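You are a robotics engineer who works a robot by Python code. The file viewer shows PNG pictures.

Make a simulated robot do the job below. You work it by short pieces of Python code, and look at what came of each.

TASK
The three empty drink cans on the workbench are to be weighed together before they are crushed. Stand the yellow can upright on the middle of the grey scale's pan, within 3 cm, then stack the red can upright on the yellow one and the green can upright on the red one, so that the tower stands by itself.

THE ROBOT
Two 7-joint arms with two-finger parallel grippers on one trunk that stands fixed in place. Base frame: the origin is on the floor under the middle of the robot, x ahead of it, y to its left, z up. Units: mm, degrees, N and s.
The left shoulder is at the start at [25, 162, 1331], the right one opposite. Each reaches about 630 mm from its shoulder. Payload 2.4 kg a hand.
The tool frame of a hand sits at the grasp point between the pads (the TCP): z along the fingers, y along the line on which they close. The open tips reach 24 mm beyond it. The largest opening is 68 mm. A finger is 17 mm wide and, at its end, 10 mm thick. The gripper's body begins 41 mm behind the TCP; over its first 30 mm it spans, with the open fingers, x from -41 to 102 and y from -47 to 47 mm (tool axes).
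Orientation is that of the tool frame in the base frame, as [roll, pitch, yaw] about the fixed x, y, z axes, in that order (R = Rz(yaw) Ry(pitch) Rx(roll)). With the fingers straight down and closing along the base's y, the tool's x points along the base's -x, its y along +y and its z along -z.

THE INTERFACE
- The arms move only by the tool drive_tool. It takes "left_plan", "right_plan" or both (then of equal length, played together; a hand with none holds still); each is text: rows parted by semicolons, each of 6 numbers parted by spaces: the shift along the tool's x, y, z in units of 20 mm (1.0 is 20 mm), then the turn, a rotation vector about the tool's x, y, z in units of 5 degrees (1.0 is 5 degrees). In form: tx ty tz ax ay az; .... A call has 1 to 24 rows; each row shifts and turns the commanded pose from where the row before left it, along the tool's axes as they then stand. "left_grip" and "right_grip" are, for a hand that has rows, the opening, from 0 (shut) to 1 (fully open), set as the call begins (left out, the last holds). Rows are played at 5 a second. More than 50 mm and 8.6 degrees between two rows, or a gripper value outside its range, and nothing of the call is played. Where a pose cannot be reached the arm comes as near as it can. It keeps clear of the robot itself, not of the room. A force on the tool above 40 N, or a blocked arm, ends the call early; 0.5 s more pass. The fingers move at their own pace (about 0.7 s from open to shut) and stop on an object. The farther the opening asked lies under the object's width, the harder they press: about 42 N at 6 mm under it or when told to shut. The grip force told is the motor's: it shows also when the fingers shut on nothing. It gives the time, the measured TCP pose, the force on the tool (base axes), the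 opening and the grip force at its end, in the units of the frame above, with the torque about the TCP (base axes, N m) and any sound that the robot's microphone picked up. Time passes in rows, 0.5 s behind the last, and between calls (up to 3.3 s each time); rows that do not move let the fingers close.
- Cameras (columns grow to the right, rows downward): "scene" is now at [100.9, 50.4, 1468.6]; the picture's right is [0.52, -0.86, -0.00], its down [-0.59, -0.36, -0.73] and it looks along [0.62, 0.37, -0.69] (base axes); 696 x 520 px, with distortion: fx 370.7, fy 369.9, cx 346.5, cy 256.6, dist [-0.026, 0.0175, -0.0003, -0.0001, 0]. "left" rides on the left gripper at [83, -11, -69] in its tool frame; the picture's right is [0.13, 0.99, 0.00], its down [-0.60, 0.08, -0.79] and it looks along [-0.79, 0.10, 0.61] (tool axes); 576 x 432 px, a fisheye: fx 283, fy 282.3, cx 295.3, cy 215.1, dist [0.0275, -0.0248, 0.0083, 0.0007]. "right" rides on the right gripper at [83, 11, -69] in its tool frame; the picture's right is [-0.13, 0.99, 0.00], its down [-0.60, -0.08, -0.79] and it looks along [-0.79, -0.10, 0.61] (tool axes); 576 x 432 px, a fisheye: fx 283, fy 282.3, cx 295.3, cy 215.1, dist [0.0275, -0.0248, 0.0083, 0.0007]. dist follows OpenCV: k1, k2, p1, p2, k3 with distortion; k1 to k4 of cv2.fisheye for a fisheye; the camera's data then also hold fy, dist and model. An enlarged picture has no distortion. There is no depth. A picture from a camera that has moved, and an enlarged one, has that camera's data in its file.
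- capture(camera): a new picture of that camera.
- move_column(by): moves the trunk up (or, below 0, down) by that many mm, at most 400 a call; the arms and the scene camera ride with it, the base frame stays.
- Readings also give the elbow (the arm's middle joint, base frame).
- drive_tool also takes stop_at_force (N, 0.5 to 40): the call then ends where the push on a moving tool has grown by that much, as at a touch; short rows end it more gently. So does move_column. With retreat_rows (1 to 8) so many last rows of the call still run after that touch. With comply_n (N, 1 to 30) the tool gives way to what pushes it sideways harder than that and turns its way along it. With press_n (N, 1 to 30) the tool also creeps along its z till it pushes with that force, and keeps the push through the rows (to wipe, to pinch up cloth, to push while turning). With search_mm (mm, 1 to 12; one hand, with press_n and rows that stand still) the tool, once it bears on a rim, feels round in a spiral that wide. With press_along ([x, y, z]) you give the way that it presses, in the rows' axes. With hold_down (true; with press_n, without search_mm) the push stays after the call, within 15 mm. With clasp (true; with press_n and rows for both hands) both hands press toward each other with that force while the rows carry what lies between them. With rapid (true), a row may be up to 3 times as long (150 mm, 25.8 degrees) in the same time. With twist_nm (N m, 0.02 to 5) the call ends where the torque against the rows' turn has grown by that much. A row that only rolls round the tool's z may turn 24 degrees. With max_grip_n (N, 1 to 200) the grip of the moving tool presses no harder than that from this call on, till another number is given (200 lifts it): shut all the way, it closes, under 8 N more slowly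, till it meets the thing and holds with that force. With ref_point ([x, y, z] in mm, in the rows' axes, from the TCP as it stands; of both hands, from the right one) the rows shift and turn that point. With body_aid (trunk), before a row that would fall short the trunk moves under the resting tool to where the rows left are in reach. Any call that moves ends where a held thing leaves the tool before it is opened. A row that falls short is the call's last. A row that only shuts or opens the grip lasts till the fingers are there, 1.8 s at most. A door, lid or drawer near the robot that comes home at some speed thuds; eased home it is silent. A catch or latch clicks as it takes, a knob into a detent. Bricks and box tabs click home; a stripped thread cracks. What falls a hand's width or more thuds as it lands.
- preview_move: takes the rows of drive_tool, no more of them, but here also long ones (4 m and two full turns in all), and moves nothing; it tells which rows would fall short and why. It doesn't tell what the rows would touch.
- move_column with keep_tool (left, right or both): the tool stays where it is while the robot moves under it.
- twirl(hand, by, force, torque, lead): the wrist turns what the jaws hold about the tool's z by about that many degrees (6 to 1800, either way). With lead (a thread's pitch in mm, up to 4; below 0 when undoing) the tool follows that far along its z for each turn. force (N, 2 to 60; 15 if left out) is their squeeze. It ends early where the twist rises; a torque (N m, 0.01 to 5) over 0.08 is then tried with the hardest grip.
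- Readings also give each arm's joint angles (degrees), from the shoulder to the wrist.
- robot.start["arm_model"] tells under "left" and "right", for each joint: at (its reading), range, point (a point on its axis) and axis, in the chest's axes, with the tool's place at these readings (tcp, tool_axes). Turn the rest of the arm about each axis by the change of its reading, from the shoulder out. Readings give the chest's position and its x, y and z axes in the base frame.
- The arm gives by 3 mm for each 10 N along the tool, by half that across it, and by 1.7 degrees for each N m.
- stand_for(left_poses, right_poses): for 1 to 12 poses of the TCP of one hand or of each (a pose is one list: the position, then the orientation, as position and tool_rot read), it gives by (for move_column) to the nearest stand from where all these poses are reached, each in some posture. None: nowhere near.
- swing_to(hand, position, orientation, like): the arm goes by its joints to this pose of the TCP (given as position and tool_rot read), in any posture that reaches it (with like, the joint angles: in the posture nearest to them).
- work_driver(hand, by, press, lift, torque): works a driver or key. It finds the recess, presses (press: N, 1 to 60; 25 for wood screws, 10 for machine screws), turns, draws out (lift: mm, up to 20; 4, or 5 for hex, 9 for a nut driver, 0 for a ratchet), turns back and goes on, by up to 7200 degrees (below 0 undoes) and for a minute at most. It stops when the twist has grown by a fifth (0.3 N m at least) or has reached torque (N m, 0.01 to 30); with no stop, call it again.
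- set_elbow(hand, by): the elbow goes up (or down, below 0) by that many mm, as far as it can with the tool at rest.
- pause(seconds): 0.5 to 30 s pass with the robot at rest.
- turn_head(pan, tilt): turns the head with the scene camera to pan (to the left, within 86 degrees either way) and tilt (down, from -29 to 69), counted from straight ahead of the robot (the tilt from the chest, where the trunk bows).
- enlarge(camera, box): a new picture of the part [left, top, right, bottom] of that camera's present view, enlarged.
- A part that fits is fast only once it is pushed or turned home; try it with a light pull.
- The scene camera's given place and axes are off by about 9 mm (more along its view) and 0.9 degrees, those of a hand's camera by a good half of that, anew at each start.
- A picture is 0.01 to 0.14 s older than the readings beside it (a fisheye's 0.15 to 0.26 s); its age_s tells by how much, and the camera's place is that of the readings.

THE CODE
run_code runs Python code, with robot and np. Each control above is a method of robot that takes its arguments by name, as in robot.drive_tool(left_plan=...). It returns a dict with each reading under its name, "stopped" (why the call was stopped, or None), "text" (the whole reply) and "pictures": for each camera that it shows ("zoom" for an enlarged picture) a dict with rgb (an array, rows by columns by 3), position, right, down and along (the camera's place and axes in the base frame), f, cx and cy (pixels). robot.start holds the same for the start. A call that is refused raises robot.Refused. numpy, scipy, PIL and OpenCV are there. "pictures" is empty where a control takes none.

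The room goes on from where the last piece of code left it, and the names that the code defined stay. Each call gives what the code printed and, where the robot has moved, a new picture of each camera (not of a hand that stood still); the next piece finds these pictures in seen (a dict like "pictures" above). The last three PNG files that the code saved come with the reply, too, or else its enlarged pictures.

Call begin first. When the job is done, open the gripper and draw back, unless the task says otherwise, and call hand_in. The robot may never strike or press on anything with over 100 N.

Request:
begin()

```text
The code runs in /workdir/runs/start0.
clock: 0.0
left_position: [227.0, 277.5, 1249.1]
left_tool_rot: [-179.9, -0.1, 180.0]
left_contact_force: [0.6, -0.1, -0.8]
left_ft_torque: [-0.02, 0.01, 0.0]
left_opening: 68.1
left_grip_force: 0.1
left_joint angles: [37.6, 82.8, -9.1, 129.9, 103.7, -114.7, 45.8]
left_elbow: [66.4, 397.6, 1320.6]
right_position: [327.3, 13.7, 1341.6]
right_tool_rot: [-179.9, -0.1, -180.0]
right_contact_force: [0.2, 0.7, -0.8]
right_ft_torque: [0.0, -0.01, 0.01]
right_opening: 67.9
right_grip_force: 0.0
right_joint angles: [117.6, 11.2, -83.5, 79.5, -65.9, 105.2, -106.9]
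right_elbow: [238.4, -181.6, 1441.3]
trunk travel left (down, up): [-544.0, 305.0]
chest position: [10.3, 4.2, 1331.6]
chest axes: [[0.9997, 0.0001, -0.0236], [-0.0002, 1.0, -0.002], [0.0236, 0.002, 0.9997]]
head pan, tilt: [31.1, 43.3]
at 0 s; pictures: scene, right, left
```

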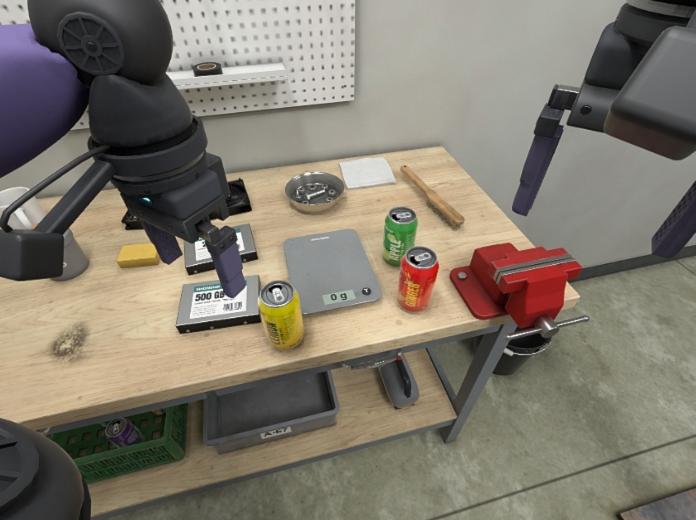

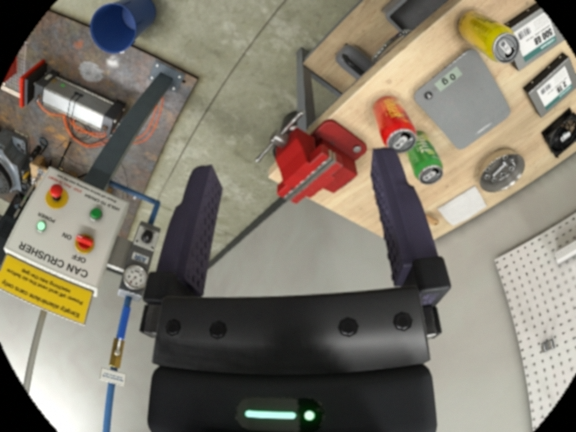

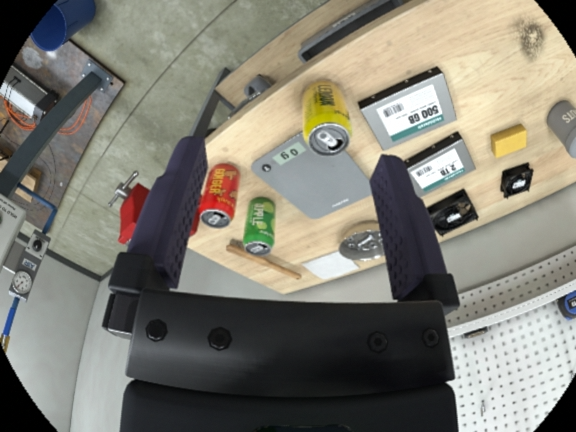

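```python
import numpy as np, cv2, json
from PIL import Image
s=robot.start
for k,v in s.items():
    if k=='pictures':
        for c,p in v.items():
            print(c,{kk:(vv if kk!='rgb' else vv.shape) for kk,vv in p.items()})
    else: print(k,v)
r=robot.enlarge(camera='scene',box=[230,170,470,370])
print({kk:(vv if kk!='rgb' else vv.shape) for kk,vv in r['pictures']['zoom'].items()})
```

```text
stopped None
text clock: 0.0
left_position: [227.0, 277.5, 1249.1]
left_tool_rot: [-179.9, -0.1, 180.0]
left_contact_force: [0.6, -0.1, -0.8]
left_ft_torque: [-0.02, 0.01, 0.0]
left_opening: 68.1
left_grip_force: 0.1
left_joint angles: [37.6, 82.8, -9.1, 129.9, 103.7, -114.7, 45.8]
left_elbow: [66.4, 397.6, 1320.6]
right_position: [327.3, 13.7, 1341.6]
right_tool_rot: [-179.9, -0.1, -180.0]
right_contact_force: [0.2, 0.7, -0.8]
right_ft_torque: [0.0, -0.01, 0.01]
right_opening: 67.9
right_grip_force: 0.0
right_joint angles: [117.6, 11.2, -83.5, 79.5, -65.9, 105.2, -106.9]
right_elbow: [238.4, -181.6, 1441.3]
trunk travel left (down, up): [-544.0, 305.0]
chest position: [10.3, 4.2, 1331.6]
chest axes: [[0.9997, 0.0001, -0.0236], [-0.0002, 1.0, -0.002], [0.0236, 0.002, 0.9997]]
head pan, tilt: [31.1, 43.3]
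clock 0.0
left_position [227.0, 277.5, 1249.1]
left_tool_rot [-179.9, -0.1, 180.0]
left_contact_force [0.6, -0.1, -0.8]
left_ft_torque [-0.02, 0.01, 0.0]
left_opening 68.1
left_grip_force 0.1
left_joint angles [37.6, 82.8, -9.1, 129.9, 103.7, -114.7, 45.8]
left_elbow [66.4, 397.6, 1320.6]
right_position [327.3, 13.7, 1341.6]
right_tool_rot [-179.9, -0.1, -180.0]
right_contact_force [0.2, 0.7, -0.8]
right_ft_torque [0.0, -0.01, 0.01]
right_opening 67.9
right_grip_force 0.0
right_joint angles [117.6, 11.2, -83.5, 79.5, -65.9, 105.2, -106.9]
right_elbow [238.4, -181.6, 1441.3]
trunk travel left (down, up) [-544.0, 305.0]
chest position [10.3, 4.2, 1331.6]
chest axes [[0.9997, 0.0001, -0.0236], [-0.0002, 1.0, -0.002], [0.0236, 0.002, 0.9997]]
head pan, tilt [31.1, 43.3]
scene {'position': array([ 100.9,   50.4, 1468.6]), 'right': array([ 5.163e-01, -8.564e-01, -2.000e-04]), 'down': array([-0.5899, -0.3554, -0.7251]), 'along': array([ 0.6209,  0.3745, -0.6887]), 'f': 370.7, 'cx': 346.5, 'cy': 256.6, 'fy': 369.9, 'dist': array([-0.026 ,  0.0175, -0.0003, -0.0001,  0.    ]), 'model': 'radial', 'age_s': 0.049, 'rgb': (520, 696, 3)}
right {'position': array([ 245. ,   25.2, 1411.5]), 'right': array([ 0.1285,  0.9917, -0.002 ]), 'down': array([ 0.6047, -0.0768,  0.7927]), 'along': array([ 0.786 , -0.1031, -0.6095]), 'f': 283.0, 'cx': 295.3, 'cy': 215.1, 'fy': 282.3, 'dist': array([ 0.0275, -0.0248,  0.0083,  0.0007]), 'model': 'fisheye', 'age_s': 0.219, 'rgb': (432, 576, 3)}
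left {'position': array([ 143.2,  266.1, 1319.2]), 'right': array([-0.1298,  0.9915,  0.    ]), 'down': array([0.6056, 0.0792, 0.7918]), 'along': array([ 0.7851,  0.1028, -0.6108]), 'f': 283.0, 'cx': 295.3, 'cy': 215.1, 'fy': 282.3, 'dist': array([ 0.0275, -0.0248,  0.0083,  0.0007]), 'model': 'fisheye', 'age_s': 0.255, 'rgb': (432, 576, 3)}
arm_model {'left': {'at': [37.57, 82.8, -9.07, 129.9, 103.72, -114.67, 45.78], 'range': [[-66.0, 170.0], [-23.0, 147.0], [-147.0, 147.0], [2.0, 144.0], [-164.0, 164.0], [-115.0, 115.0], [-172.0, 172.0]], 'point': [[15.1, 98.4, 0.5], [15.1, 159.6, 0.6], [20.6, 230.8, -6.4], [56.4, 396.4, -10.0], [116.7, 369.9, 26.6], [210.2, 272.0, 91.4], [211.7, 272.1, 36.4]], 'axis': [[0.0, -1.0, -0.002], [0.7904, -0.0012, 0.6126], [-0.0767, -0.9923, 0.097], [0.4755, -0.122, -0.8712], [-0.6231, 0.6524, -0.4314], [-0.716, -0.6978, -0.0209], [-0.0259, -0.0033, 0.9997]], 'slides': [False, False, False, False, False, False, False], 'tcp': [214.5, 272.5, -74.6], 'tool_axes': [[-0.9997, -0.0005, -0.0259], [-0.0006, 1.0, 0.0033], [0.0259, 0.0033, -0.9997]]}, 'right': {'at': [117.59, 11.2, -83.48, 79.49, -65.92, 105.24, -106.92], 'range': [[-66.0, 170.0], [-23.0, 147.0], [-147.0, 147.0], [2.0, 144.0], [-164.0, 164.0], [-115.0, 115.0], [-172.0, 172.0]], 'point': [[15.1, -103.8, 0.1], [15.1, -164.9, -0.1], [77.4, -178.9, 32.7], [225.7, -186.1, 114.3], [266.9, -130.6, 144.4], [308.1, 7.9, 185.3], [309.5, 8.0, 130.3]], 'axis': [[0.0, -1.0, -0.002], [0.4663, 0.0018, -0.8846], [0.8678, -0.1951, 0.4571], [-0.4828, -0.1131, 0.8684], [0.2741, 0.9223, 0.2725], [-0.9563, 0.2913, -0.0239], [0.0257, 0.0026, -0.9997]], 'slides': [False, False, False, False, False, False, False], 'tcp': [312.3, 8.3, 19.4], 'tool_axes': [[-0.9997, 0.0002, -0.0257], [0.0001, 1.0, 0.0026], [0.0257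, 0.0026, -0.9997]]}}
{'position': array([ 100.9,   50.4, 1468.6]), 'right': array([ 5.163e-01, -8.564e-01, -2.000e-04]), 'down': array([-0.5899, -0.3554, -0.7251]), 'along': array([ 0.6209,  0.3745, -0.6887]), 'f': 952.4, 'cx': 338.8, 'cy': 223.7, 'age_s': 0.049, 'rgb': (517, 696, 3)}
at 0 s; pictures: 002_zoom.png
```

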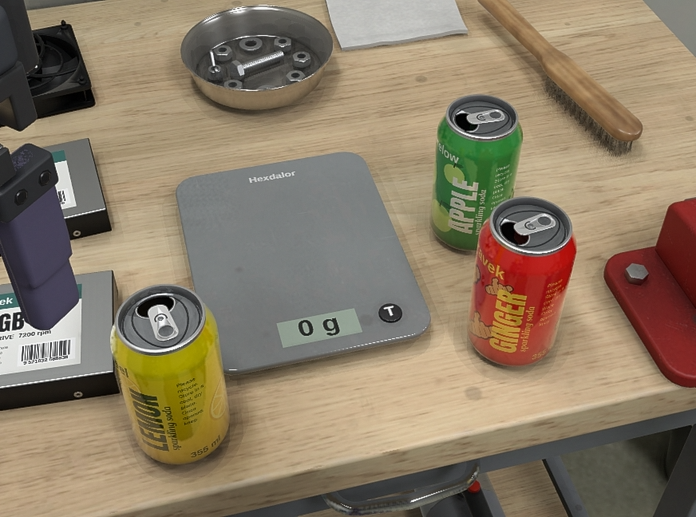

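```python
from scipy.spatial.transform import Rotation as Rot
from scipy.optimize import least_squares
np.set_printoptions(precision=2,suppress=True,linewidth=150)
def camR(p):
    R=np.array([p['right'],p['down'],p['along']],float).T
    u,_,vt=np.linalg.svd(R); return u@vt
def Kof(p): return np.array([[p['f'],0,p['cx']],[0,p.get('fy',p['f']),p['cy']],[0,0,1.]])
def ray(p,uv):
    uv=np.array(uv,float).reshape(-1,1,2); m=p.get('model')
    if m=='fisheye': n=cv2.fisheye.undistortPoints(uv,Kof(p),np.array(p['dist'],float))
    elif m=='radial': n=cv2.undistortPoints(uv,Kof(p),np.array(p['dist'],float))
    else: n=cv2.undistortPoints(uv,Kof(p),None)
    n=n.reshape(-1,2); d=np.c_[n,np.ones(len(n))]@camR(p).T
    d/=np.linalg.norm(d,axis=1)[:,None]
    return d if len(d)>1 else d[0]
def proj(p,X):
    X=np.array(X,float).reshape(-1,3); c=(X-p['position'])@camR(p); m=p.get('model')
    if m=='fisheye':
        r=np.hypot(c[:,0],c[:,1]); th=np.arctan2(r,c[:,2]); k=p['dist']
        td=th*(1+k[0]*th**2+k[1]*th**4+k[2]*th**6+k[3]*th**8)
        uv=np.c_[p['f']*td*c[:,0]/r+p['cx'],p['fy']*td*c[:,1]/r+p['cy']]
    else:
        uv=cv2.projectPoints(c.reshape(-1,1,3),np.zeros(3),np.zeros(3),Kof(p),np.array(p['dist'],float) if m=='radial' else None)[0].reshape(-1,2)
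    return uv
def tri(obs):
    A=np.zeros((3,3));b=np.zeros(3);L=[]
    for p,uv in obs:
        d=ray(p,uv);M=np.eye(3)-np.outer(d,d);A+=M;b+=M@p['position'];L.append((M,p['position']))
    X=np.linalg.solve(A,b); return X,np.array([np.linalg.norm(M@(X-o)) for M,o in L])
def onz(p,uv,z):
    d=ray(p,uv); return p['position']+d*((z-p['position'][2])/d[...,2])[...,None]
P=robot.start['pictures']; Z0=r['pictures']['zoom']
for n,a,b,c in [('y',(161,320),(329,139),(506,47)),('r',(531,225),(215,218),(402,140)),('g',(481,117),(257,248),(430,175)),('T',(390,313),(266,168),(428,95))]:
    print(n,*tri([(Z0,a),(P['left'],b),(P['right'],c)]))
zl=robot.enlarge(camera='left',box=[170,60,400,280])['pictures']['zoom']
zr=robot.enlarge(camera='right',box=[350,0,560,200])['pictures']['zoom']
print({kk:(vv if kk!='rgb' else vv.shape) for kk,vv in zl.items()})
```

```text
y [ 369.51  341.75 1015.98] [6.8  5.45 1.53]
r [ 556.53  175.56 1024.53] [7.87 4.65 3.33]
g [ 653.84  254.11 1020.86] [8.   3.83 4.31]
T [523.32 259.3  919.41] [7.39 4.59 3.19]
{'position': array([ 143.2,  266.1, 1319.2]), 'right': array([-0.13,  0.99,  0.  ]), 'down': array([0.61, 0.08, 0.79]), 'along': array([ 0.79,  0.1 , -0.61]), 'f': 600.5, 'cx': 316.8, 'cy': 409.7, 'age_s': 0.255, 'rgb': (576, 576, 3)}
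at 0 s; pictures: 003_zoom.png, 004_zoom.png
```

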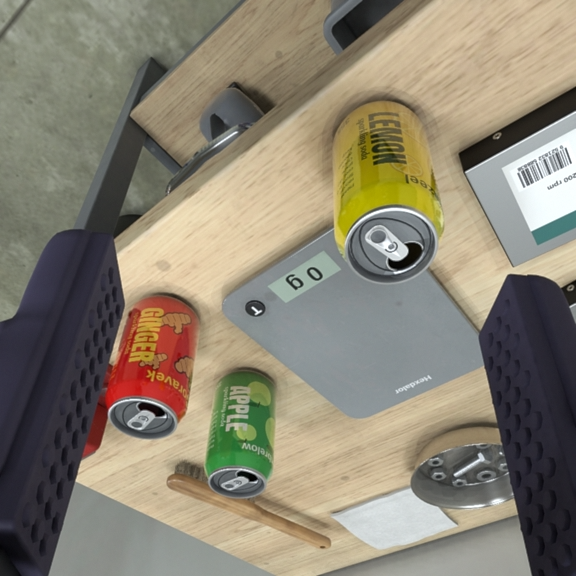

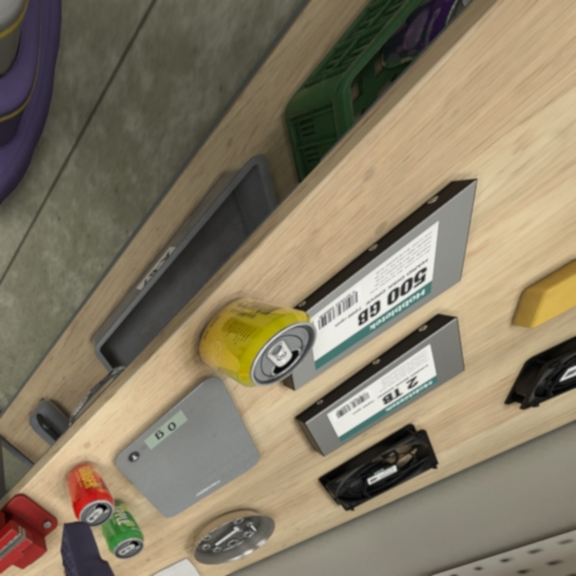

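```python
for n,uv in dict(bl=(173,181),br=(361,149),fr=(436,331),fl=(222,377)).items(): print(n,onz(Z0,uv,915))
for n,uv in dict(fr=(217,305),br=(358,424)).items(): print(n,onz(zl,uv,915))
print(tri([(Z0,(272,176)),(zl,(413,384))]),tri([(Z0,(390,313)),(zl,(255,308))]))
def toolR(az,down):
    # tool z at azimuth az, 'down' degrees below level; y level; camera (+x) on the upper/outer side
    a,d=np.radians([az,down]); z=np.array([np.cos(a)*np.cos(d),np.sin(a)*np.cos(d),-np.sin(d)])
    x=np.array([np.cos(a)*np.sin(d),np.sin(a)*np.sin(d),np.cos(d)]); y=np.cross(z,x)
    return np.c_[x,y,z]
def rpy(R): return list(Rot.from_matrix(R).as_euler('xyz',degrees=True))
def Rof(e): return Rot.from_euler('xyz',e,degrees=True).as_matrix()
flip=np.diag([-1,-1,1.])
pts=dict(y=(370,342,1000),r=(556,176,1000),g=(654,254,1000),s1=(525,340,1020),s2=(525,340,1140),s3=(525,340,1260))
for n,p in pts.items():
    az=np.degrees(np.arctan2(p[1]-162,p[0]-25))
    out=[]
    for d in (0,20,40,60,90):
        try:
            q=robot.stand_for(left_poses=[list(p)+rpy(toolR(az,d))])
            out.append((d,q.get('by',q['text'])))
        except Exception as e: out.append((d,str(e)))
    print(n,round(az),out)
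print(q)
```

```text
bl [571.25 505.61 915.  ]
br [696.01 385.46 915.  ]
fr [537.18 227.92 915.  ]
fl [418.91 340.69 915.  ]
fr [521.62 225.18 915.  ]
br [683.08 384.03 915.  ]
(array([622.69, 434.8 , 907.23]), array([5.43, 5.43])) (array([522.85, 260.81, 921.23]), array([5.94, 5.94]))
solution.py:74: UserWarning: Gimbal lock detected. Setting third angle to zero since it is not possible to uniquely determine all angles.
y 28 [(0, -100.0), (20, 0.0), (40, 0.0), (60, 0.0), (90, -200.0)]
r 2 [(0, -200.0), (20, -200.0), (40, -300.0), (60, -200.0), (90, None)]
g 8 [(0, -400.0), (20, None), (40, None), (60, None), (90, None)]
s1 20 [(0, -200.0), (20, -200.0), (40, -200.0), (60, -200.0), (90, None)]
s2 20 [(0, -100.0), (20, -100.0), (40, -100.0), (60, None), (90, None)]
s3 20 [(0, 0.0), (20, 0.0), (40, 0.0), (60, None), (90, None)]
{'stopped': None, 'text': 'by: None', 'by': None, 'pictures': {}}
at 0 s; pictures: scene
```

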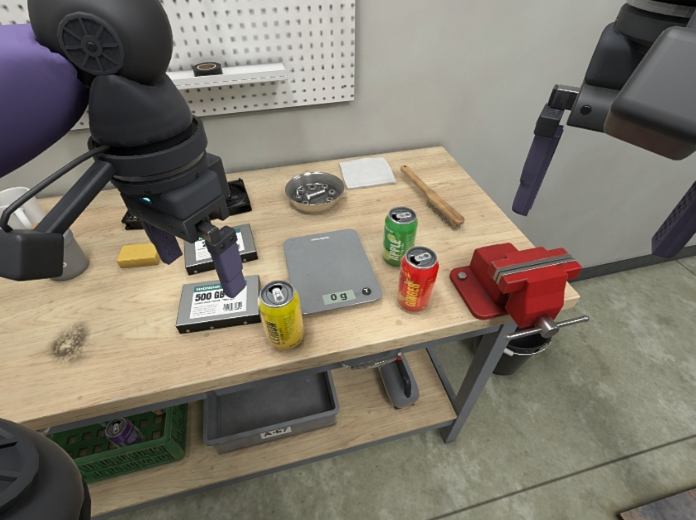

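```python
import warnings; warnings.filterwarnings('ignore')
def save(p,n): Image.fromarray(p['rgb']).save(n)
LOG=[]
for i,(pan,tilt) in enumerate([(-40,45),(75,50),(33,43)]):
    q=robot.turn_head(pan=pan,tilt=tilt)
    p=robot.capture(camera='scene')['pictures']['scene']; LOG.append(p)
    if i<2: save(p,f'look{i}.png')
print(q['text'])
```

```text
clock: 5.7
left_position: [226.8, 277.3, 1249.1]
left_tool_rot: [-179.8, -0.2, 180.0]
left_contact_force: [1.0, 0.1, -0.2]
left_ft_torque: [-0.01, 0.01, -0.03]
left_opening: 68.1
left_grip_force: 0.2
left_joint angles: [37.6, 82.8, -9.1, 129.9, 103.8, -114.7, 45.9]
left_elbow: [66.4, 397.6, 1320.6]
right_position: [327.1, 13.6, 1341.4]
right_tool_rot: [-179.9, -0.1, -180.0]
right_contact_force: [0.0, -0.4, 0.4]
right_ft_torque: [0.0, 0.05, -0.01]
right_opening: 67.9
right_grip_force: 0.0
right_joint angles: [117.6, 11.2, -83.5, 79.5, -65.9, 105.3, -106.9]
right_elbow: [238.4, -181.6, 1441.3]
trunk travel left (down, up): [-544.0, 305.0]
chest position: [10.3, 4.2, 1331.6]
chest axes: [[0.9997, 0.0, -0.0235], [0.0, 1.0, -0.002], [0.0235, 0.002, 0.9997]]
head pan, tilt: [33.1, 43.0]
at 6 s; pictures: scene, look0.png, look1.png
```

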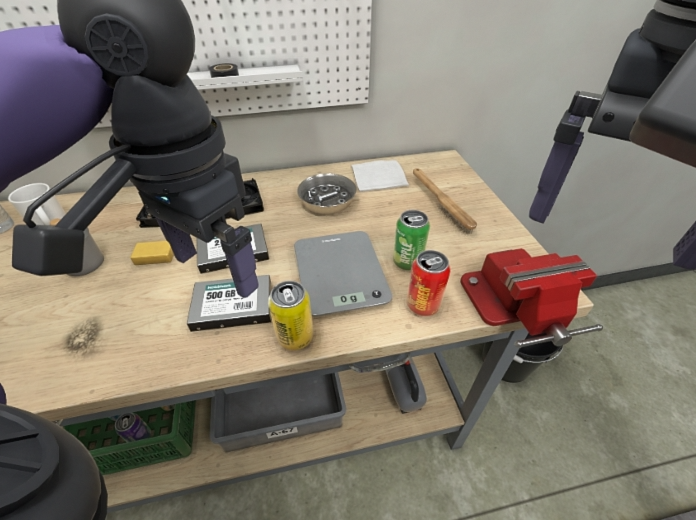

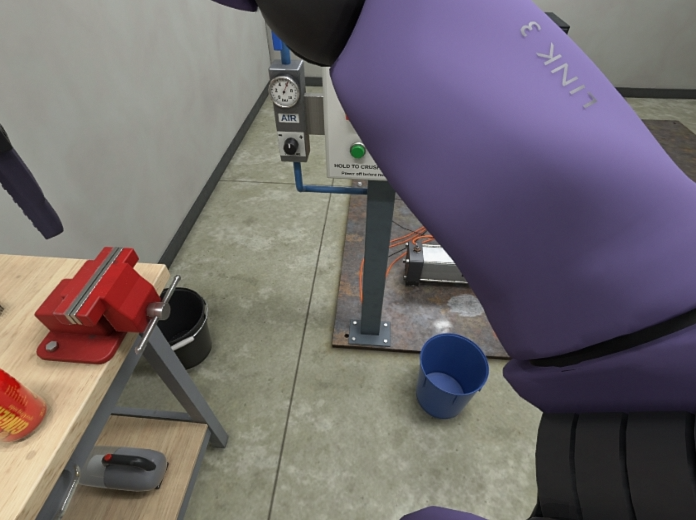

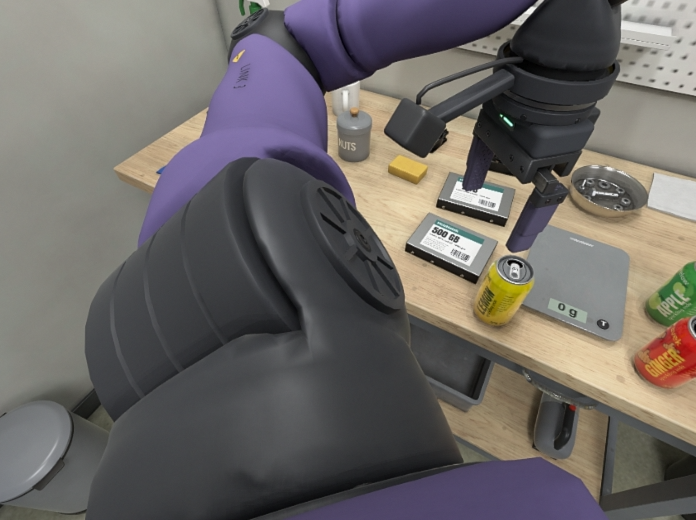

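```python
AM=robot.start['arm_model']
ST=dict(q)
def chest(st=None):
    st=st or ST
    A=np.array(st['chest axes'],float).T; u,_,vt=np.linalg.svd(A)
    return np.array(st['chest position'],float),u@vt
def fk(h,qq,ch=None):
    m=AM[h]; R=np.eye(3); t=np.zeros(3); pts=[]
    for i in range(7):
        a=np.array(m['axis'][i]); a=a/np.linalg.norm(a); p=np.array(m['point'][i])
        pts.append(R@p+t)
        Ri=Rot.from_rotvec(a*np.radians(qq[i]-m['at'][i])).as_matrix()
        t=R@(p-Ri@p)+t; R=R@Ri
    c,C=ch or chest()
    return C@(R@np.array(m['tcp'])+t)+c, C@R@np.array(m['tool_axes']).T, np.array(pts)@C.T+c
print(fk('left',ST['left_joint angles']))
def ik(h,p,R,q0,ch=None,w=0.01):
    rg=np.array(AM[h]['range'])
    def f(x):
        pp,RR,_=fk(h,x,ch)
        return np.r_[pp-p,Rot.from_matrix(R.T@RR).as_rotvec()*200,w*(x-q0)]
    s=least_squares(f,np.clip(q0,rg[:,0]+1,rg[:,1]-1),bounds=(rg[:,0],rg[:,1]))
    return s.x,np.linalg.norm(s.fun[:6])
rng=np.random.default_rng(0)
rg=np.array(AM['left']['range'])
for i in range(14):
    x,e=ik('left',np.array([430,300,1220.]),toolR(20,5),rng.uniform(rg[:,0],rg[:,1])*0.7)
    if e<1: print(x,round(e,2),fk('left',x)[2][3])
```

```text
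(array([ 222.78,  276.45, 1251.44]), array([[-1., -0.,  0.],
       [-0.,  1.,  0.],
       [-0.,  0., -1.]]), array([[  25.41,  102.6 , 1331.55],
       [  25.41,  163.8 , 1331.53],
       [  30.74,  234.99, 1324.26],
       [  66.45,  400.58, 1319.49],
       [ 127.6 ,  374.14, 1354.72],
       [ 222.59,  276.36, 1417.5 ],
       [ 222.73,  276.33, 1362.48]]))
[ 52.11  71.82 -69.45 119.03 163.14  66.03  97.63] 0.01 [ 107.29  383.39 1277.  ]
[  10.5    19.29    7.47  118.97   -9.32  -49.24 -155.43] 0.01 [  87.53  246.07 1114.13]
[ 16.27  -2.62  21.98 118.97   0.01 -47.2  172.  ] 0.01 [ 111.32  162.71 1106.79]
[  11.24   44.78  -10.31  118.98  -16.    -55.43 -121.64] 0.01 [  81.11  328.97 1165.67]
[  12.61   49.08  -14.26  118.98  -16.61  -56.76 -116.2 ] 0.01 [  82.4   340.31 1178.28]
[ 57.75  72.41 -76.02 119.   -16.67 -66.54 -80.33] 0.0 [ 109.5   384.11 1283.7 ]
[ 34.19  68.09 -47.79 119.   -17.36 -63.72 -90.44] 0.0 [  98.65  378.47 1251.25]
[ 45.33  70.88 -61.42 119.   -17.06 -65.24 -85.03] 0.01 [ 104.17  382.25 1268.49]
[ 41.55  70.07 -56.88 119.02 162.82  64.82  93.29] 0.01 [ 102.54  381.18 1263.03]
[ 28.97 -23.    41.04 118.97   9.76 -49.45 137.79] 0.01 [ 148.77   86.2  1140.08]
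at 6 s; pictures: none, as the robot has not moved
```

```python
def upd(q):
    global ST
    if 'left_position' in q: ST={k:v for k,v in q.items() if k!='pictures'}
    return q
def pose(h): return np.array(ST[h+'_position'],float),Rof(ST[h+'_tool_rot'])
def show(h='left'):
    p,R=pose(h); z=R[:,2]
    print(h,'t',ST['clock'],'p',p,'az %.2f down %.2f ytilt %.2f'%(np.degrees(np.arctan2(z[1],z[0])),-np.degrees(np.arcsin(z[2])),np.degrees(np.arcsin(R[2,1]))),'F',ST[h+'_contact_force'],'open',ST[h+'_opening'],'gf',ST[h+'_grip_force'],'\n   q',ST[h+'_joint angles'],'elb',ST[h+'_elbow'],'chest',ST['chest position'],'stopped',ST.get('stopped'))
pt=np.array([420,290,1230.]); Rt=toolR(20,10)
x,e=ik('left',pt,Rt,np.array([25,62,-35,119,-17,-60,-100.])); print(x,e)
q0=np.array(ST['left_joint angles'])
for a in np.linspace(0,1,7): 
    pp,RR,_=fk('left',q0+(x-q0)*a); print(pp,pp+RR@[83,-11,-69])
q=upd(robot.swing_to(hand='left',position=list(pt),orientation=rpy(Rt),like=list(x))); show(); print(q['text'])
```

```text
[  26.74   64.77  -33.62  124.41   -7.51  -67.67 -103.16] 0.0008576708880078383
[ 222.78  276.45 1251.44] [ 139.72  265.23 1320.34]
[ 270.09  287.64 1230.96] [ 175.78  299.93 1283.18]
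[ 313.41  300.72 1217.83] [ 220.69  336.44 1261.39]
[ 351.11  311.41 1212.58] [ 269.75  363.62 1261.83]
[ 382.02  315.35 1214.43] [ 315.37  367.95 1281.98]
[ 405.28  308.94 1221.29] [ 349.4   340.21 1308.88]
[ 420.  290. 1230.] [ 365.93  282.02 1323.72]
left t 9.0 p [ 419.6  290.8 1230.2] az 19.90 down 10.10 ytilt 0.05 F [1.1, 0.7, 0.2] open 68.1 gf 0.1 
   q [27.6, 66.8, -34.9, 126.1, -6.9, -68.5, -101.6] elb [89.5, 374.0, 1243.9] chest [11.3, 2.1, 1329.5] stopped None
clock: 9.0
left_position: [419.6, 290.8, 1230.2]
left_tool_rot: [179.7, -79.9, 20.2]
left_contact_force: [1.1, 0.7, 0.2]
left_ft_torque: [-0.02, 0.0, 0.02]
left_opening: 68.1
left_grip_force: 0.1
left_joint angles: [27.6, 66.8, -34.9, 126.1, -6.9, -68.5, -101.6]
left_elbow: [89.5, 374.0, 1243.9]
right_position: [327.2, 13.5, 1341.4]
right_tool_rot: [-179.9, -0.1, -180.0]
right_contact_force: [0.1, 0.0, 0.2]
right_ft_torque: [-0.01, 0.03, 0.0]
right_opening: 67.9
right_grip_force: 0.0
right_joint angles: [117.8, 11.1, -83.4, 79.3, -65.7, 105.5, -106.9]
right_elbow: [239.1, -185.1, 1439.1]
trunk travel left (down, up): [-544.0, 305.0]
chest position: [11.3, 2.1, 1329.5]
chest axes: [[0.9997, 0.0, -0.0243], [0.0, 1.0, -0.0018], [0.0243, 0.0018, 0.9997]]
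head pan, tilt: [33.0, 43.0]
at 9 s; pictures: scene, left
```

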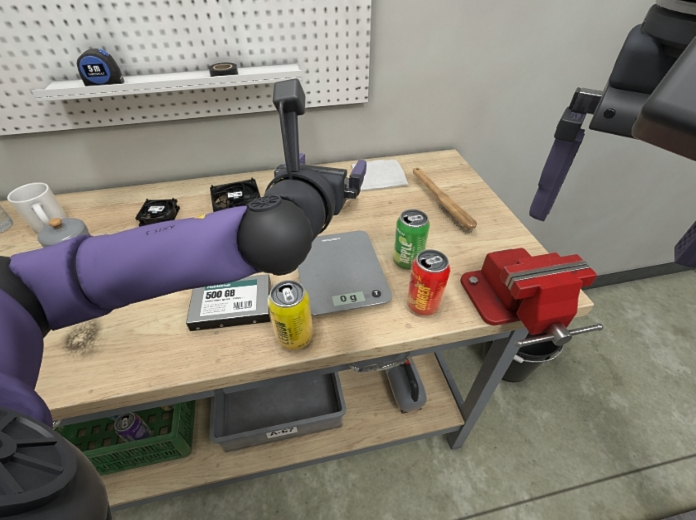

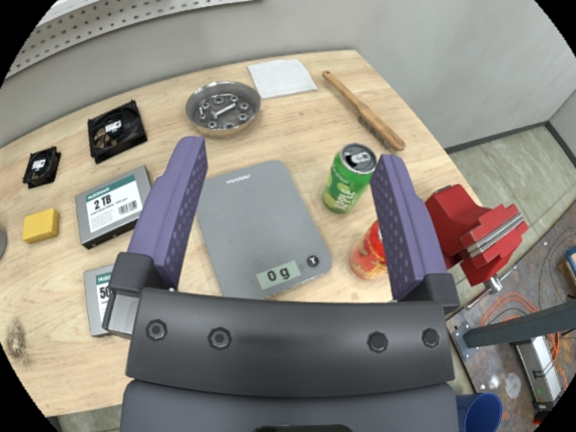

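```python
def rows_to(h,p,R,step=20,astep=4,start=None,nmin=1,ease=False):
    p0,R0=start or pose(h); p=np.array(p,float)
    rv=Rot.from_matrix(R0.T@R).as_rotvec()
    n=max(nmin,int(np.ceil(np.linalg.norm(p-p0)/step)),int(np.ceil(np.degrees(np.linalg.norm(rv))/astep)))
    ts=np.linspace(0,1,n+1)
    if ease:
        n=int(np.ceil(n*1.5))+1; ts=np.linspace(0,1,n+1); ts=0.5-0.5*np.cos(np.pi*ts)
    out=[]
    for a,b in zip(ts[:-1],ts[1:]):
        Ra=R0@Rot.from_rotvec(rv*a).as_matrix()
        out.append(np.r_[Ra.T@((p-p0)*(b-a))/20,np.degrees(rv*(b-a))/5])
    return out
def txt(rows): return '; '.join(' '.join('%.4f'%v for v in r) for r in rows)
def go(h,p,R=None,step=20,astep=4,grip=None,ease=False,hold=0,quiet=False,**kw):
    if R is None: R=pose(h)[1]
    rows=rows_to(h,p,R,step,astep,ease=ease)+[np.zeros(6)]*hold
    for i in range(0,len(rows),24):
        a={h+'_plan':txt(rows[i:i+24])}
        if grip is not None: a[h+'_grip']=grip
        q=upd(robot.drive_tool(**a,**kw))
        if q['stopped']: print('STOPPED',q['stopped']); break
    if not quiet: show(h); print('   err',pose(h)[0]-p, 'rot err',np.degrees(Rot.from_matrix(R.T@pose(h)[1]).as_rotvec()))
    return q
def prev(h,p,R=None):
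    if R is None: R=pose(h)[1]
    return robot.preview_move(**{h+'_plan':txt(rows_to(h,p,R,30,6))})['text']
def cap(c): return robot.capture(camera=c)['pictures'][c]
def zoom(c,box): return robot.enlarge(camera=c,box=[int(b) for b in box])['pictures']['zoom']
CAL=[]
def calshot():
    upd(robot.pause(seconds=0.5))
    CAL.append(dict(pose=pose('left'),full=cap('left'),z=zoom('left',[150,30,440,300])))
calshot()
def rollR(R,a): return R@Rot.from_euler('z',a,degrees=True).as_matrix()
for p,R in [((470,330,1160),toolR(20,10)),((470,260,1150),toolR(-5,5)),((440,330,1150),toolR(45,15))]:
    print(prev('left',p,R))
    go('left',np.array(p,float),R); calshot()
```

```text
every row is in reach
left t 11.0 p [ 469.2  329.1 1158.8] az 19.69 down 10.00 ytilt 0.10 F [-0.3, 0.0, 0.9] open 68.1 gf 0.1 
   q [27.1, 57.6, -37.8, 100.1, -18.3, -48.3, -96.2] elb [102.8, 353.7, 1209.1] chest [11.8, 2.1, 1330.2] stopped None
   err [-0.8 -0.9 -1.2] rot err [-0.3   0.   -0.05]
every row is in reach
left t 13.2 p [ 471.   259.7 1149.1] az -4.40 down 4.90 ytilt -0.07 F [0.9, 0.4, -0.8] open 68.1 gf 0.1 
   q [21.7, 55.8, -36.0, 99.0, -32.8, -22.7, -88.7] elb [97.1, 351.7, 1196.2] chest [11.4, 1.9, 1330.2] stopped None
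   err [ 1.  -0.3 -0.9] rot err [0.6  0.1  0.02]
every row is in reach
left t 16.6 p [ 440.5  331.  1151.3] az 44.73 down 15.00 ytilt -0.21 F [-0.5, 0.7, -0.2] open 68.1 gf 0.1 
   q [28.9, 45.6, -36.1, 102.2, -21.3, -81.2, -100.6] elb [124.9, 324.5, 1179.4] chest [10.7, 2.4, 1329.9] stopped None
   err [0.5 1.  1.3] rot err [-0.26  0.    0.28]
at 17 s; pictures: scene, left, 052_zoom.png, 057_zoom.png, 062_zoom.png
```

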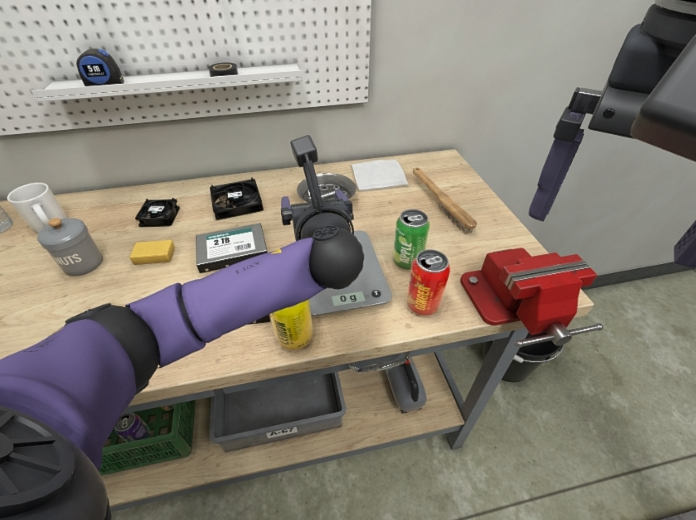

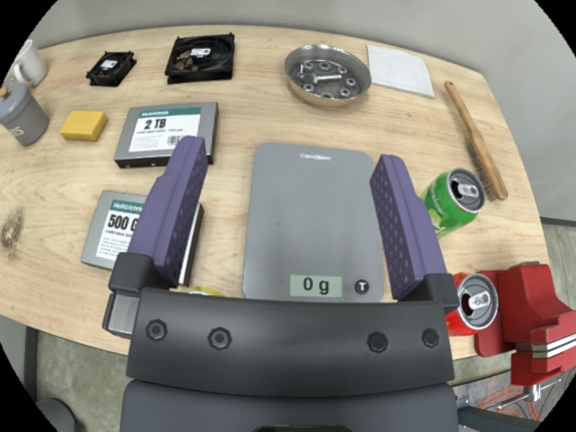

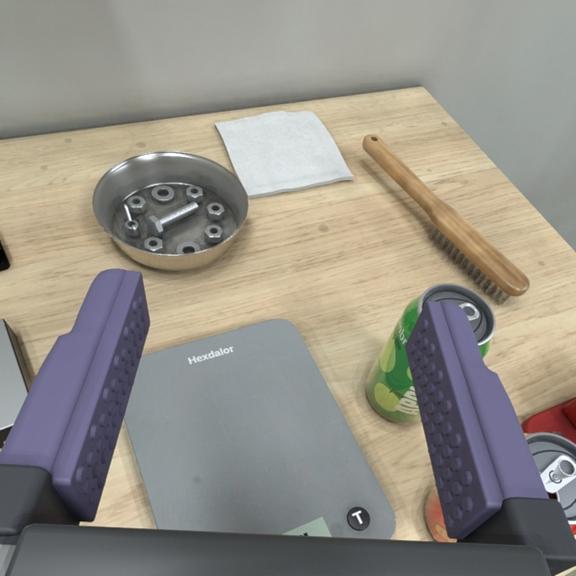

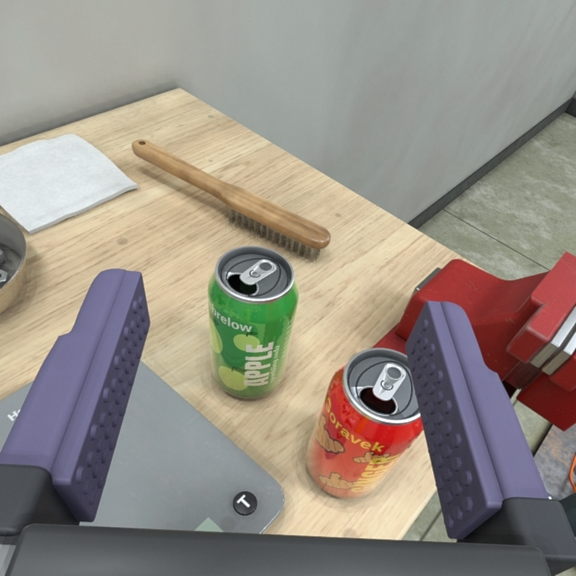

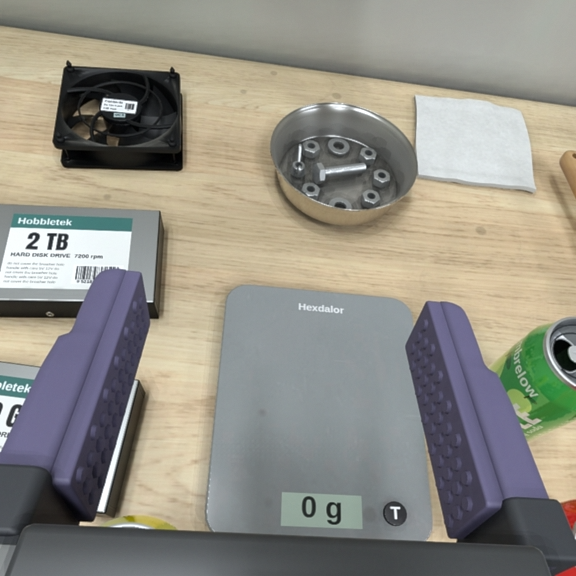

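```python
for p,R in [((450,340,1170),rollR(toolR(35,0),28)),((470,290,1170),rollR(toolR(25,5),-28)),((500,340,1170),toolR(28,-12)),((430,300,1150),toolR(28,30)),((330,300,1160),toolR(35,25))]:
    t=prev('left',p,R); print(t)
    if 'every row' in t:
        go('left',np.array(p,float),R); calshot()
```

```text
every row is in reach
left t 19.5 p [ 450.7  340.3 1168.1] az 35.38 down -0.09 ytilt -27.70 F [-0.2, 0.1, -0.1] open 68.1 gf 0.0 
   q [30.3, 54.4, -46.2, 100.2, -34.4, -69.5, -112.4] elb [116.7, 347.0, 1202.2] chest [10.3, 2.7, 1329.9] stopped None
   err [ 0.7  0.3 -1.9] rot err [ 0.38 -0.09 -0.3 ]
every row is in reach
left t 23.4 p [ 469.3  289.9 1172. ] az 24.89 down 5.31 ytilt 27.61 F [0.4, 0.1, 1.3] open 68.1 gf 0.0 
   q [24.7, 44.8, -32.3, 103.8, -28.7, -59.2, -75.2] elb [114.6, 322.3, 1177.1] chest [10.4, 2.5, 1329.9] stopped None
   err [-0.7 -0.1  2. ] rot err [ 0.05 -0.33  0.27]
every row is in reach
left t 26.2 p [ 500.5  337.6 1171.2] az 27.60 down -12.20 ytilt 0.04 F [0.8, 0.1, -0.1] open 68.1 gf 0.0 
   q [31.9, 42.3, -39.6, 77.5, -61.6, -49.8, -70.0] elb [138.6, 311.8, 1176.7] chest [10.7, 2.6, 1329.9] stopped None
   err [ 0.5 -2.4  1.2] rot err [-0.39  0.2  -0.13]
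every row is in reach
left t 29.3 p [ 429.2  300.4 1149.2] az 27.97 down 30.20 ytilt 0.10 F [1.0, 0.5, -0.8] open 68.1 gf 0.1 
   q [29.6, 56.7, -35.8, 113.5, 6.5, -75.3, -109.3] elb [114.1, 354.5, 1214.9] chest [10.3, 2.7, 1329.9] stopped None
   err [-0.8  0.4 -0.8] rot err [-0.03 -0.2  -0.1 ]
every row is in reach
left t 31.1 p [ 329.   300.5 1159.2] az 35.07 down 24.90 ytilt 0.13 F [0.2, 0.4, -0.2] open 68.1 gf 0.0 
   q [8.3, 70.0, -30.9, 139.1, -5.7, -90.9, -90.3] elb [58.0, 381.6, 1238.6] chest [8.8, 2.6, 1330.7] stopped None
   err [-1.   0.5 -0.8] rot err [ 0.06  0.1  -0.17]
at 32 s; pictures: scene, left, 078_zoom.png, 083_zoom.png, 088_zoom.png
```

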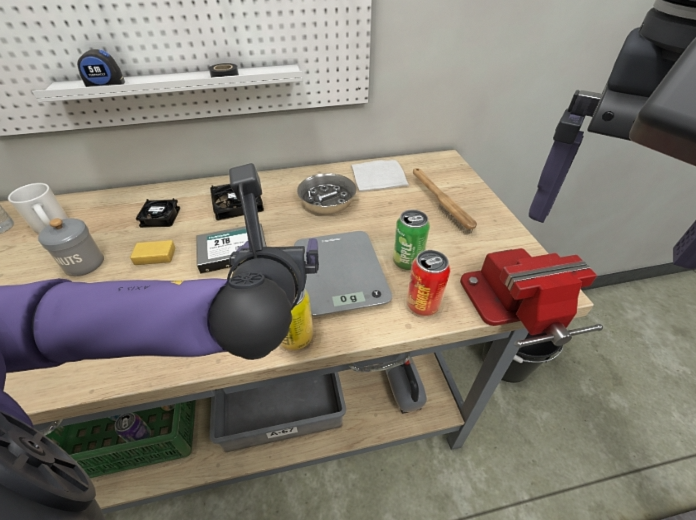

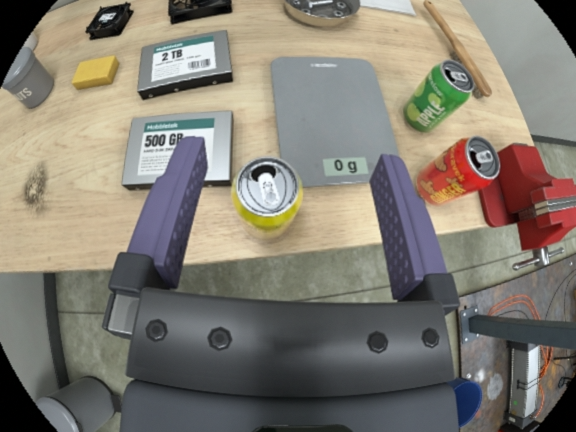

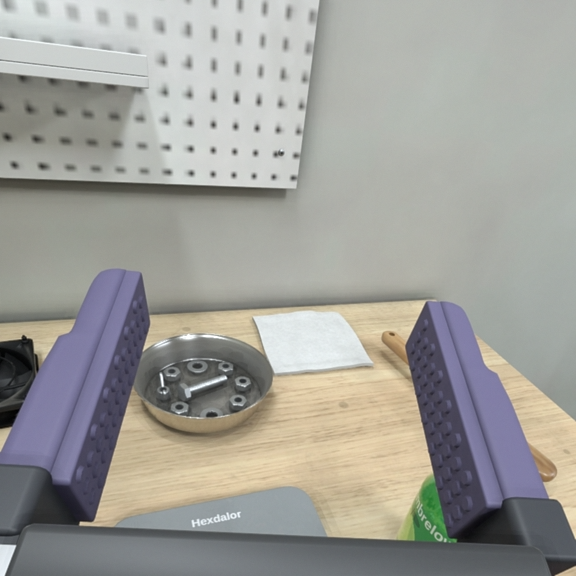

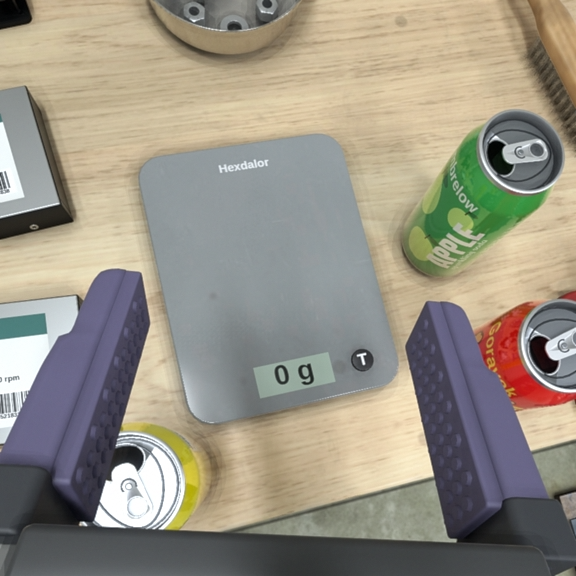

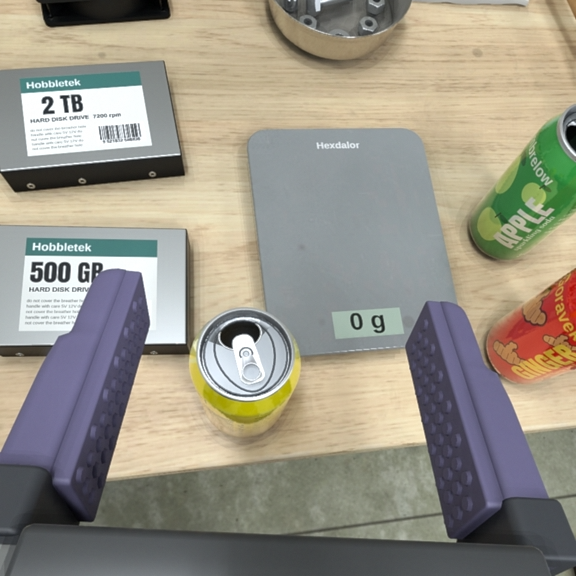

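```python
# nominal mount
for c in CAL:
    p,R=c['pose']; print(R.T@(c['z']['position']-p), np.degrees(Rot.from_matrix(R.T@camR(c['z'])).as_rotvec()), c['z']['f'],c['z']['cx'],c['z']['cy'])
mz=np.full((576,576),255,np.uint8)
cv2.fillPoly(mz,[np.array([(0,440),(50,330),(95,260),(150,262),(158,330),(104,518),(435,530),(398,345),(422,292),(470,298),(510,375),(555,490),(576,500),(576,576),(0,576)])],0)
X0,Y0,RES,NN=200,0,0.6,1400
gx,gy=np.meshgrid(X0+RES*np.arange(NN),Y0+RES*np.arange(NN))
def ortho(p,z,mask):
    c=(np.stack([gx,gy,np.full_like(gx,z)],-1)-p['position'])@camR(p)
    u=(p['f']*c[...,0]/c[...,2]+p['cx']).astype(np.float32); v=(p['f']*c[...,1]/c[...,2]+p['cy']).astype(np.float32)
    u[c[...,2]<10]=-99
    g=cv2.cvtColor(p['rgb'],cv2.COLOR_RGB2GRAY)
    return cv2.remap(g,u,v,cv2.INTER_CUBIC),cv2.erode(cv2.remap(mask,u,v,cv2.INTER_NEAREST),np.ones((15,15),np.uint8))
sift=cv2.SIFT_create(contrastThreshold=0.01)
F=[]
for c in CAL:
    o,m=ortho(c['z'],910,mz); k,d=sift.detectAndCompute(o,m)
    xy=np.array([kk.pt for kk in k])-0.25; W=np.c_[X0+RES*xy[:,0],Y0+RES*xy[:,1],np.full(len(xy),910.)]
    F.append((W,proj(c['z'],W),d,np.array([kk.size for kk in k])))
MM=[]
for i in range(len(F)):
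    for j in range(i+1,len(F)):
        ms=cv2.BFMatcher().knnMatch(F[i][2],F[j][2],k=2); n=0
        for a,b in ms:
            if a.distance<0.7*b.distance and np.linalg.norm(F[i][0][a.queryIdx]-F[j][0][a.trainIdx])<22 and F[i][3][a.queryIdx]<20:
                MM.append((i,j,*F[i][1][a.queryIdx],*F[j][1][a.trainIdx])); n+=1
        print(n,end=' ')
    print()
MM=np.array(MM)
```

```text
[ 82.64  -9.91 -69.28] [-42.83 -37.74  76.22] 433.0 288.6 398.7
[ 82.45 -11.69 -69.22] [-42.81 -37.77  76.2 ] 433.0 288.6 398.7
[ 82.79 -12.63 -69.97] [-42.76 -37.49  76.35] 433.0 288.6 398.7
[ 81.61 -10.92 -68.02] [-42.8  -37.65  76.29] 433.0 288.6 398.7
[ 83.57 -11.97 -69.  ] [-42.66 -37.64  76.49] 433.0 288.6 398.7
[ 84.4  -11.36 -70.16] [-42.91 -37.55  76.19] 433.0 288.6 398.7
[ 80.17 -12.64 -70.23] [-42.72 -37.68  76.22] 433.0 288.6 398.7
[ 82.5  -12.66 -68.61] [-42.85 -37.5   76.33] 433.0 288.6 398.7
[ 83.17 -10.69 -67.89] [-42.96 -37.47  76.44] 433.0 288.6 398.7
1179 807 711 387 812 574 391 489 
811 858 463 917 731 572 588 
372 144 930 345 463 377 
760 647 609 676 865 
360 374 310 445 
570 549 441 
384 453 
697
at 32 s; pictures: none, as the robot has not moved
```

```python
Rn=np.array([[0.13,0.99,0],[-0.60,0.08,-0.79],[-0.79,0.10,0.61]]).T
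Rn=Rot.from_matrix([c['pose'][1].T@camR(c['z']) for c in CAL]).mean().as_matrix(); tn=np.array([83,-11,-69.])
def rv(v): return Rot.from_rotvec(np.radians(v)).as_matrix()
def toolfromcam(p):
    R=camR(p)@Rn.T; return p['position']-R@tn,R
def avgpose(a,b): return (a[0]+b[0])/2,Rot.from_matrix([a[1],b[1]]).mean().as_matrix()
base=[avgpose(c['pose'],toolfromcam(c['z'])) for c in CAL]
N=len(CAL); I=MM[:,0].astype(int); J=MM[:,1].astype(int)
def nrm(uv): d=np.c_[(uv-[288.6,398.7])/433.,np.ones(len(uv))]; return d/np.linalg.norm(d,axis=1)[:,None]
da,db=nrm(MM[:,2:4]),nrm(MM[:,4:6])
def cams(x):
    Ps=[];Rs=[]
    for k in range(N):
        p=base[k][0]+x[6+6*k:9+6*k]; R=rv(x[9+6*k:12+6*k])@base[k][1]
        Ps.append(p+R@(tn+x[:3])); Rs.append(R@rv(x[3:6])@Rn)
    return np.array(Ps),np.array(Rs)
def epi(x,full=False):
    Ps,Rs=cams(x); a=np.einsum('nij,nj->ni',Rs[I],da); b=np.einsum('nij,nj->ni',Rs[J],db); t=Ps[J]-Ps[I]
    n=np.cross(a,b); e=(n*t).sum(1)/np.sqrt((np.cross(t,a)**2).sum(1)+(np.cross(t,b)**2).sum(1))*433
    if full:
        s=(np.cross(t,b)*n).sum(1)/(n*n).sum(1); return e,Ps[I]+a*s[:,None]
    return e
good=np.ones(len(MM),bool)
x=np.zeros(6+6*N)
for it,th in enumerate([20,2,1,0.7]):
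    good=np.abs(epi(x))<th
    f=lambda x: np.r_[epi(x)[good]/0.6,x[:3]/4,x[3:6]/0.5,(x[6:].reshape(N,6)/[.55,.55,.55,.09,.09,.09]).ravel()]
    s=least_squares(f,x,loss='soft_l1' if it<2 else 'linear'); x=s.x
    print(good.sum(),np.std(epi(x)[good]),x[:6])
print(np.sqrt(np.diag(np.linalg.inv(s.jac.T@s.jac)))[:6]); print(x[6:].reshape(N,6))
e,W=epi(x,True); h,b=np.histogram(W[good,2],np.arange(880,940,1.)); print([(int(bb),int(hh)) for bb,hh in zip(b,h) if hh>30])
for k in range(N):
    p=base[k][0]+x[6+6*k:9+6*k]; print(CAL[k]['pose'][0]-p,toolfromcam(CAL[k]['z'])[0]-p,toolfromcam(CAL[k]['full'])[0]-p,p)
XC=x.copy()
```

```text
21061 0.38110644130005084 [-8.19  2.92  7.06  0.05 -0.05  0.48]
20961 0.2598364593689918 [-8.11  2.9   7.01  0.05 -0.06  0.47]
20732 0.21823073121657638 [-7.97  3.    7.15  0.06 -0.05  0.47]
20450 0.19714209101638375 [-8.06  3.03  7.13  0.07 -0.04  0.47]
[0.64 0.61 0.63 0.09 0.09 0.09]
[[-0.14  0.19 -0.07 -0.    0.07 -0.  ]
 [ 0.47  0.12  0.64  0.02  0.03  0.05]
 [-0.21 -0.74 -0.15 -0.02 -0.05 -0.  ]
 [-0.06 -0.35 -0.11 -0.05 -0.03 -0.02]
 [-0.28 -0.19  0.08 -0.01  0.07 -0.  ]
 [-0.15 -0.43  0.03 -0.06 -0.05 -0.03]
 [ 0.27  0.69 -0.46  0.08 -0.02  0.03]
 [-0.27 -0.07  0.12  0.02 -0.02  0.04]
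 [ 0.38  0.77 -0.07  0.04 -0.   -0.02]]
[(882, 44), (883, 46), (884, 39), (885, 65), (886, 66), (887, 94), (888, 115), (889, 119), (890, 157), (891, 216), (892, 355), (893, 419), (894, 575), (895, 868), (896, 1281), (897, 2244), (898, 2896), (899, 2202), (900, 1283), (901, 794), (902, 597), (903, 450), (904, 340), (905, 282), (906, 208), (907, 187), (908, 141), (909, 137), (910, 115), (911, 95), (912, 96), (913, 112), (914, 113), (915, 115), (916, 166), (917, 276), (918, 165), (919, 142), (920, 123), (921, 122), (922, 85), (923, 95), (924, 116), (925, 139), (926, 86), (927, 62), (928, 53), (929, 65), (930, 40), (931, 56), (932, 58), (933, 72), (934, 102), (935, 81), (936, 65), (937, 52), (938, 51)]
[0.2  0.37 0.27] [ 0.07 -0.76 -0.14] [ 0.07 -0.76 -0.14] [ 419.6   290.33 1229.93]
[-0.1  -0.41 -0.33] [-0.84  0.16 -0.94] [-0.84  0.16 -0.94] [ 469.8   329.91 1159.43]
[ 0.55 -0.08  0.15] [-0.13  1.56  0.16] [-0.13  1.56  0.16] [ 470.45  259.98 1148.95]
[-0.15  0.16  0.92] [ 0.27  0.53 -0.7 ] [ 0.27  0.53 -0.7 ] [ 440.55  330.64 1150.38]
[ 0.46 -0.2  -0.67] [0.1  0.58 0.52] [0.1  0.58 0.52] [ 450.14  340.5  1168.77]
[ 0.81  0.34 -0.67] [-0.51  0.53  0.61] [-0.51  0.53  0.61] [ 468.09  289.66 1172.27]
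[ 0.39 -1.33  1.97] [-0.94 -0.06 -1.05] [-0.94 -0.06 -1.05] [ 500.21  339.03 1169.23]
[ 0.55 -0.64  0.18] [-0.01  0.78 -0.42] [-0.01  0.78 -0.42] [ 428.35  301.04 1149.12]
[-0.97 -0.87  0.22] [ 0.21 -0.66 -0.07] [ 0.21 -0.66 -0.07] [ 330.07  301.27 1159.18]
at 32 s; pictures: none, as the robot has not moved
```

```python
tC=tn+XC[:3]; RC=rv(XC[3:6])@Rn
def setcam(p,pos,R):
    o=dict(p); o['position']=np.array(pos); o['right'],o['down'],o['along']=R.T; return o
def fixL(p,ps=None):
    ps=ps or avgpose(pose('left'),toolfromcam(p))
    return setcam(p,ps[0]+ps[1]@tC,ps[1]@RC)
Ps,Rs=cams(XC); CZ=[setcam(c['z'],Ps[k],Rs[k]) for k,c in enumerate(CAL)]; CF=[setcam(c['full'],Ps[k],Rs[k]) for k,c in enumerate(CAL)]
print('T',tri([(CZ[1],(358,518)),(CZ[2],(245,502)),(CZ[3],(395,514)),(CZ[7],(362,360))]))
print('green',tri([(CZ[2],(255,274)),(CZ[7],(521,152)),(CF[0],(358,158)),(CF[8],(457,76))]))
print('red',tri([(CZ[2],(385,386)),(CF[3],(478,301)),(CF[8],(483,157))]))
print('yellow',onz(CZ[8],(245,354),1020.5))
def orthoc(p,z,c,half,res):
    n=int(2*half/res); u,v=np.meshgrid(np.arange(n),np.arange(n))
    W=np.stack([c[0]+half-res*v,c[1]+half-res*u,np.full(u.shape,z)],-1).reshape(-1,3)
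    uv=proj(p,W).reshape(n,n,2).astype(np.float32)
    return cv2.remap(p['rgb'],uv[...,0],uv[...,1],cv2.INTER_CUBIC)
o=[orthoc(CZ[k],917.5,(550,365),150,0.5) for k in (7,3)]
Image.fromarray(np.hstack(o)).save('o.png')
for uv in [(138,160),(338,130),(402,383),(192,426)]: print(onz(CZ[7],uv,917.5))
```

```text
T (array([522.08, 259.6 , 916.14]), array([0.3 , 0.45, 0.45, 0.24]))
green (array([ 650.87,  255.07, 1019.11]), array([0.29, 0.74, 0.52, 0.42]))
red (array([ 557.05,  178.41, 1021.65]), array([0.84, 0.71, 0.42]))
yellow [ 366.58  340.   1020.5 ]
[561.97 494.03 917.5 ]
[680.63 377.09 917.5 ]
[522.98 223.12 917.5 ]
[407.89 343.11 917.5 ]
at 32 s; pictures: o.png
```

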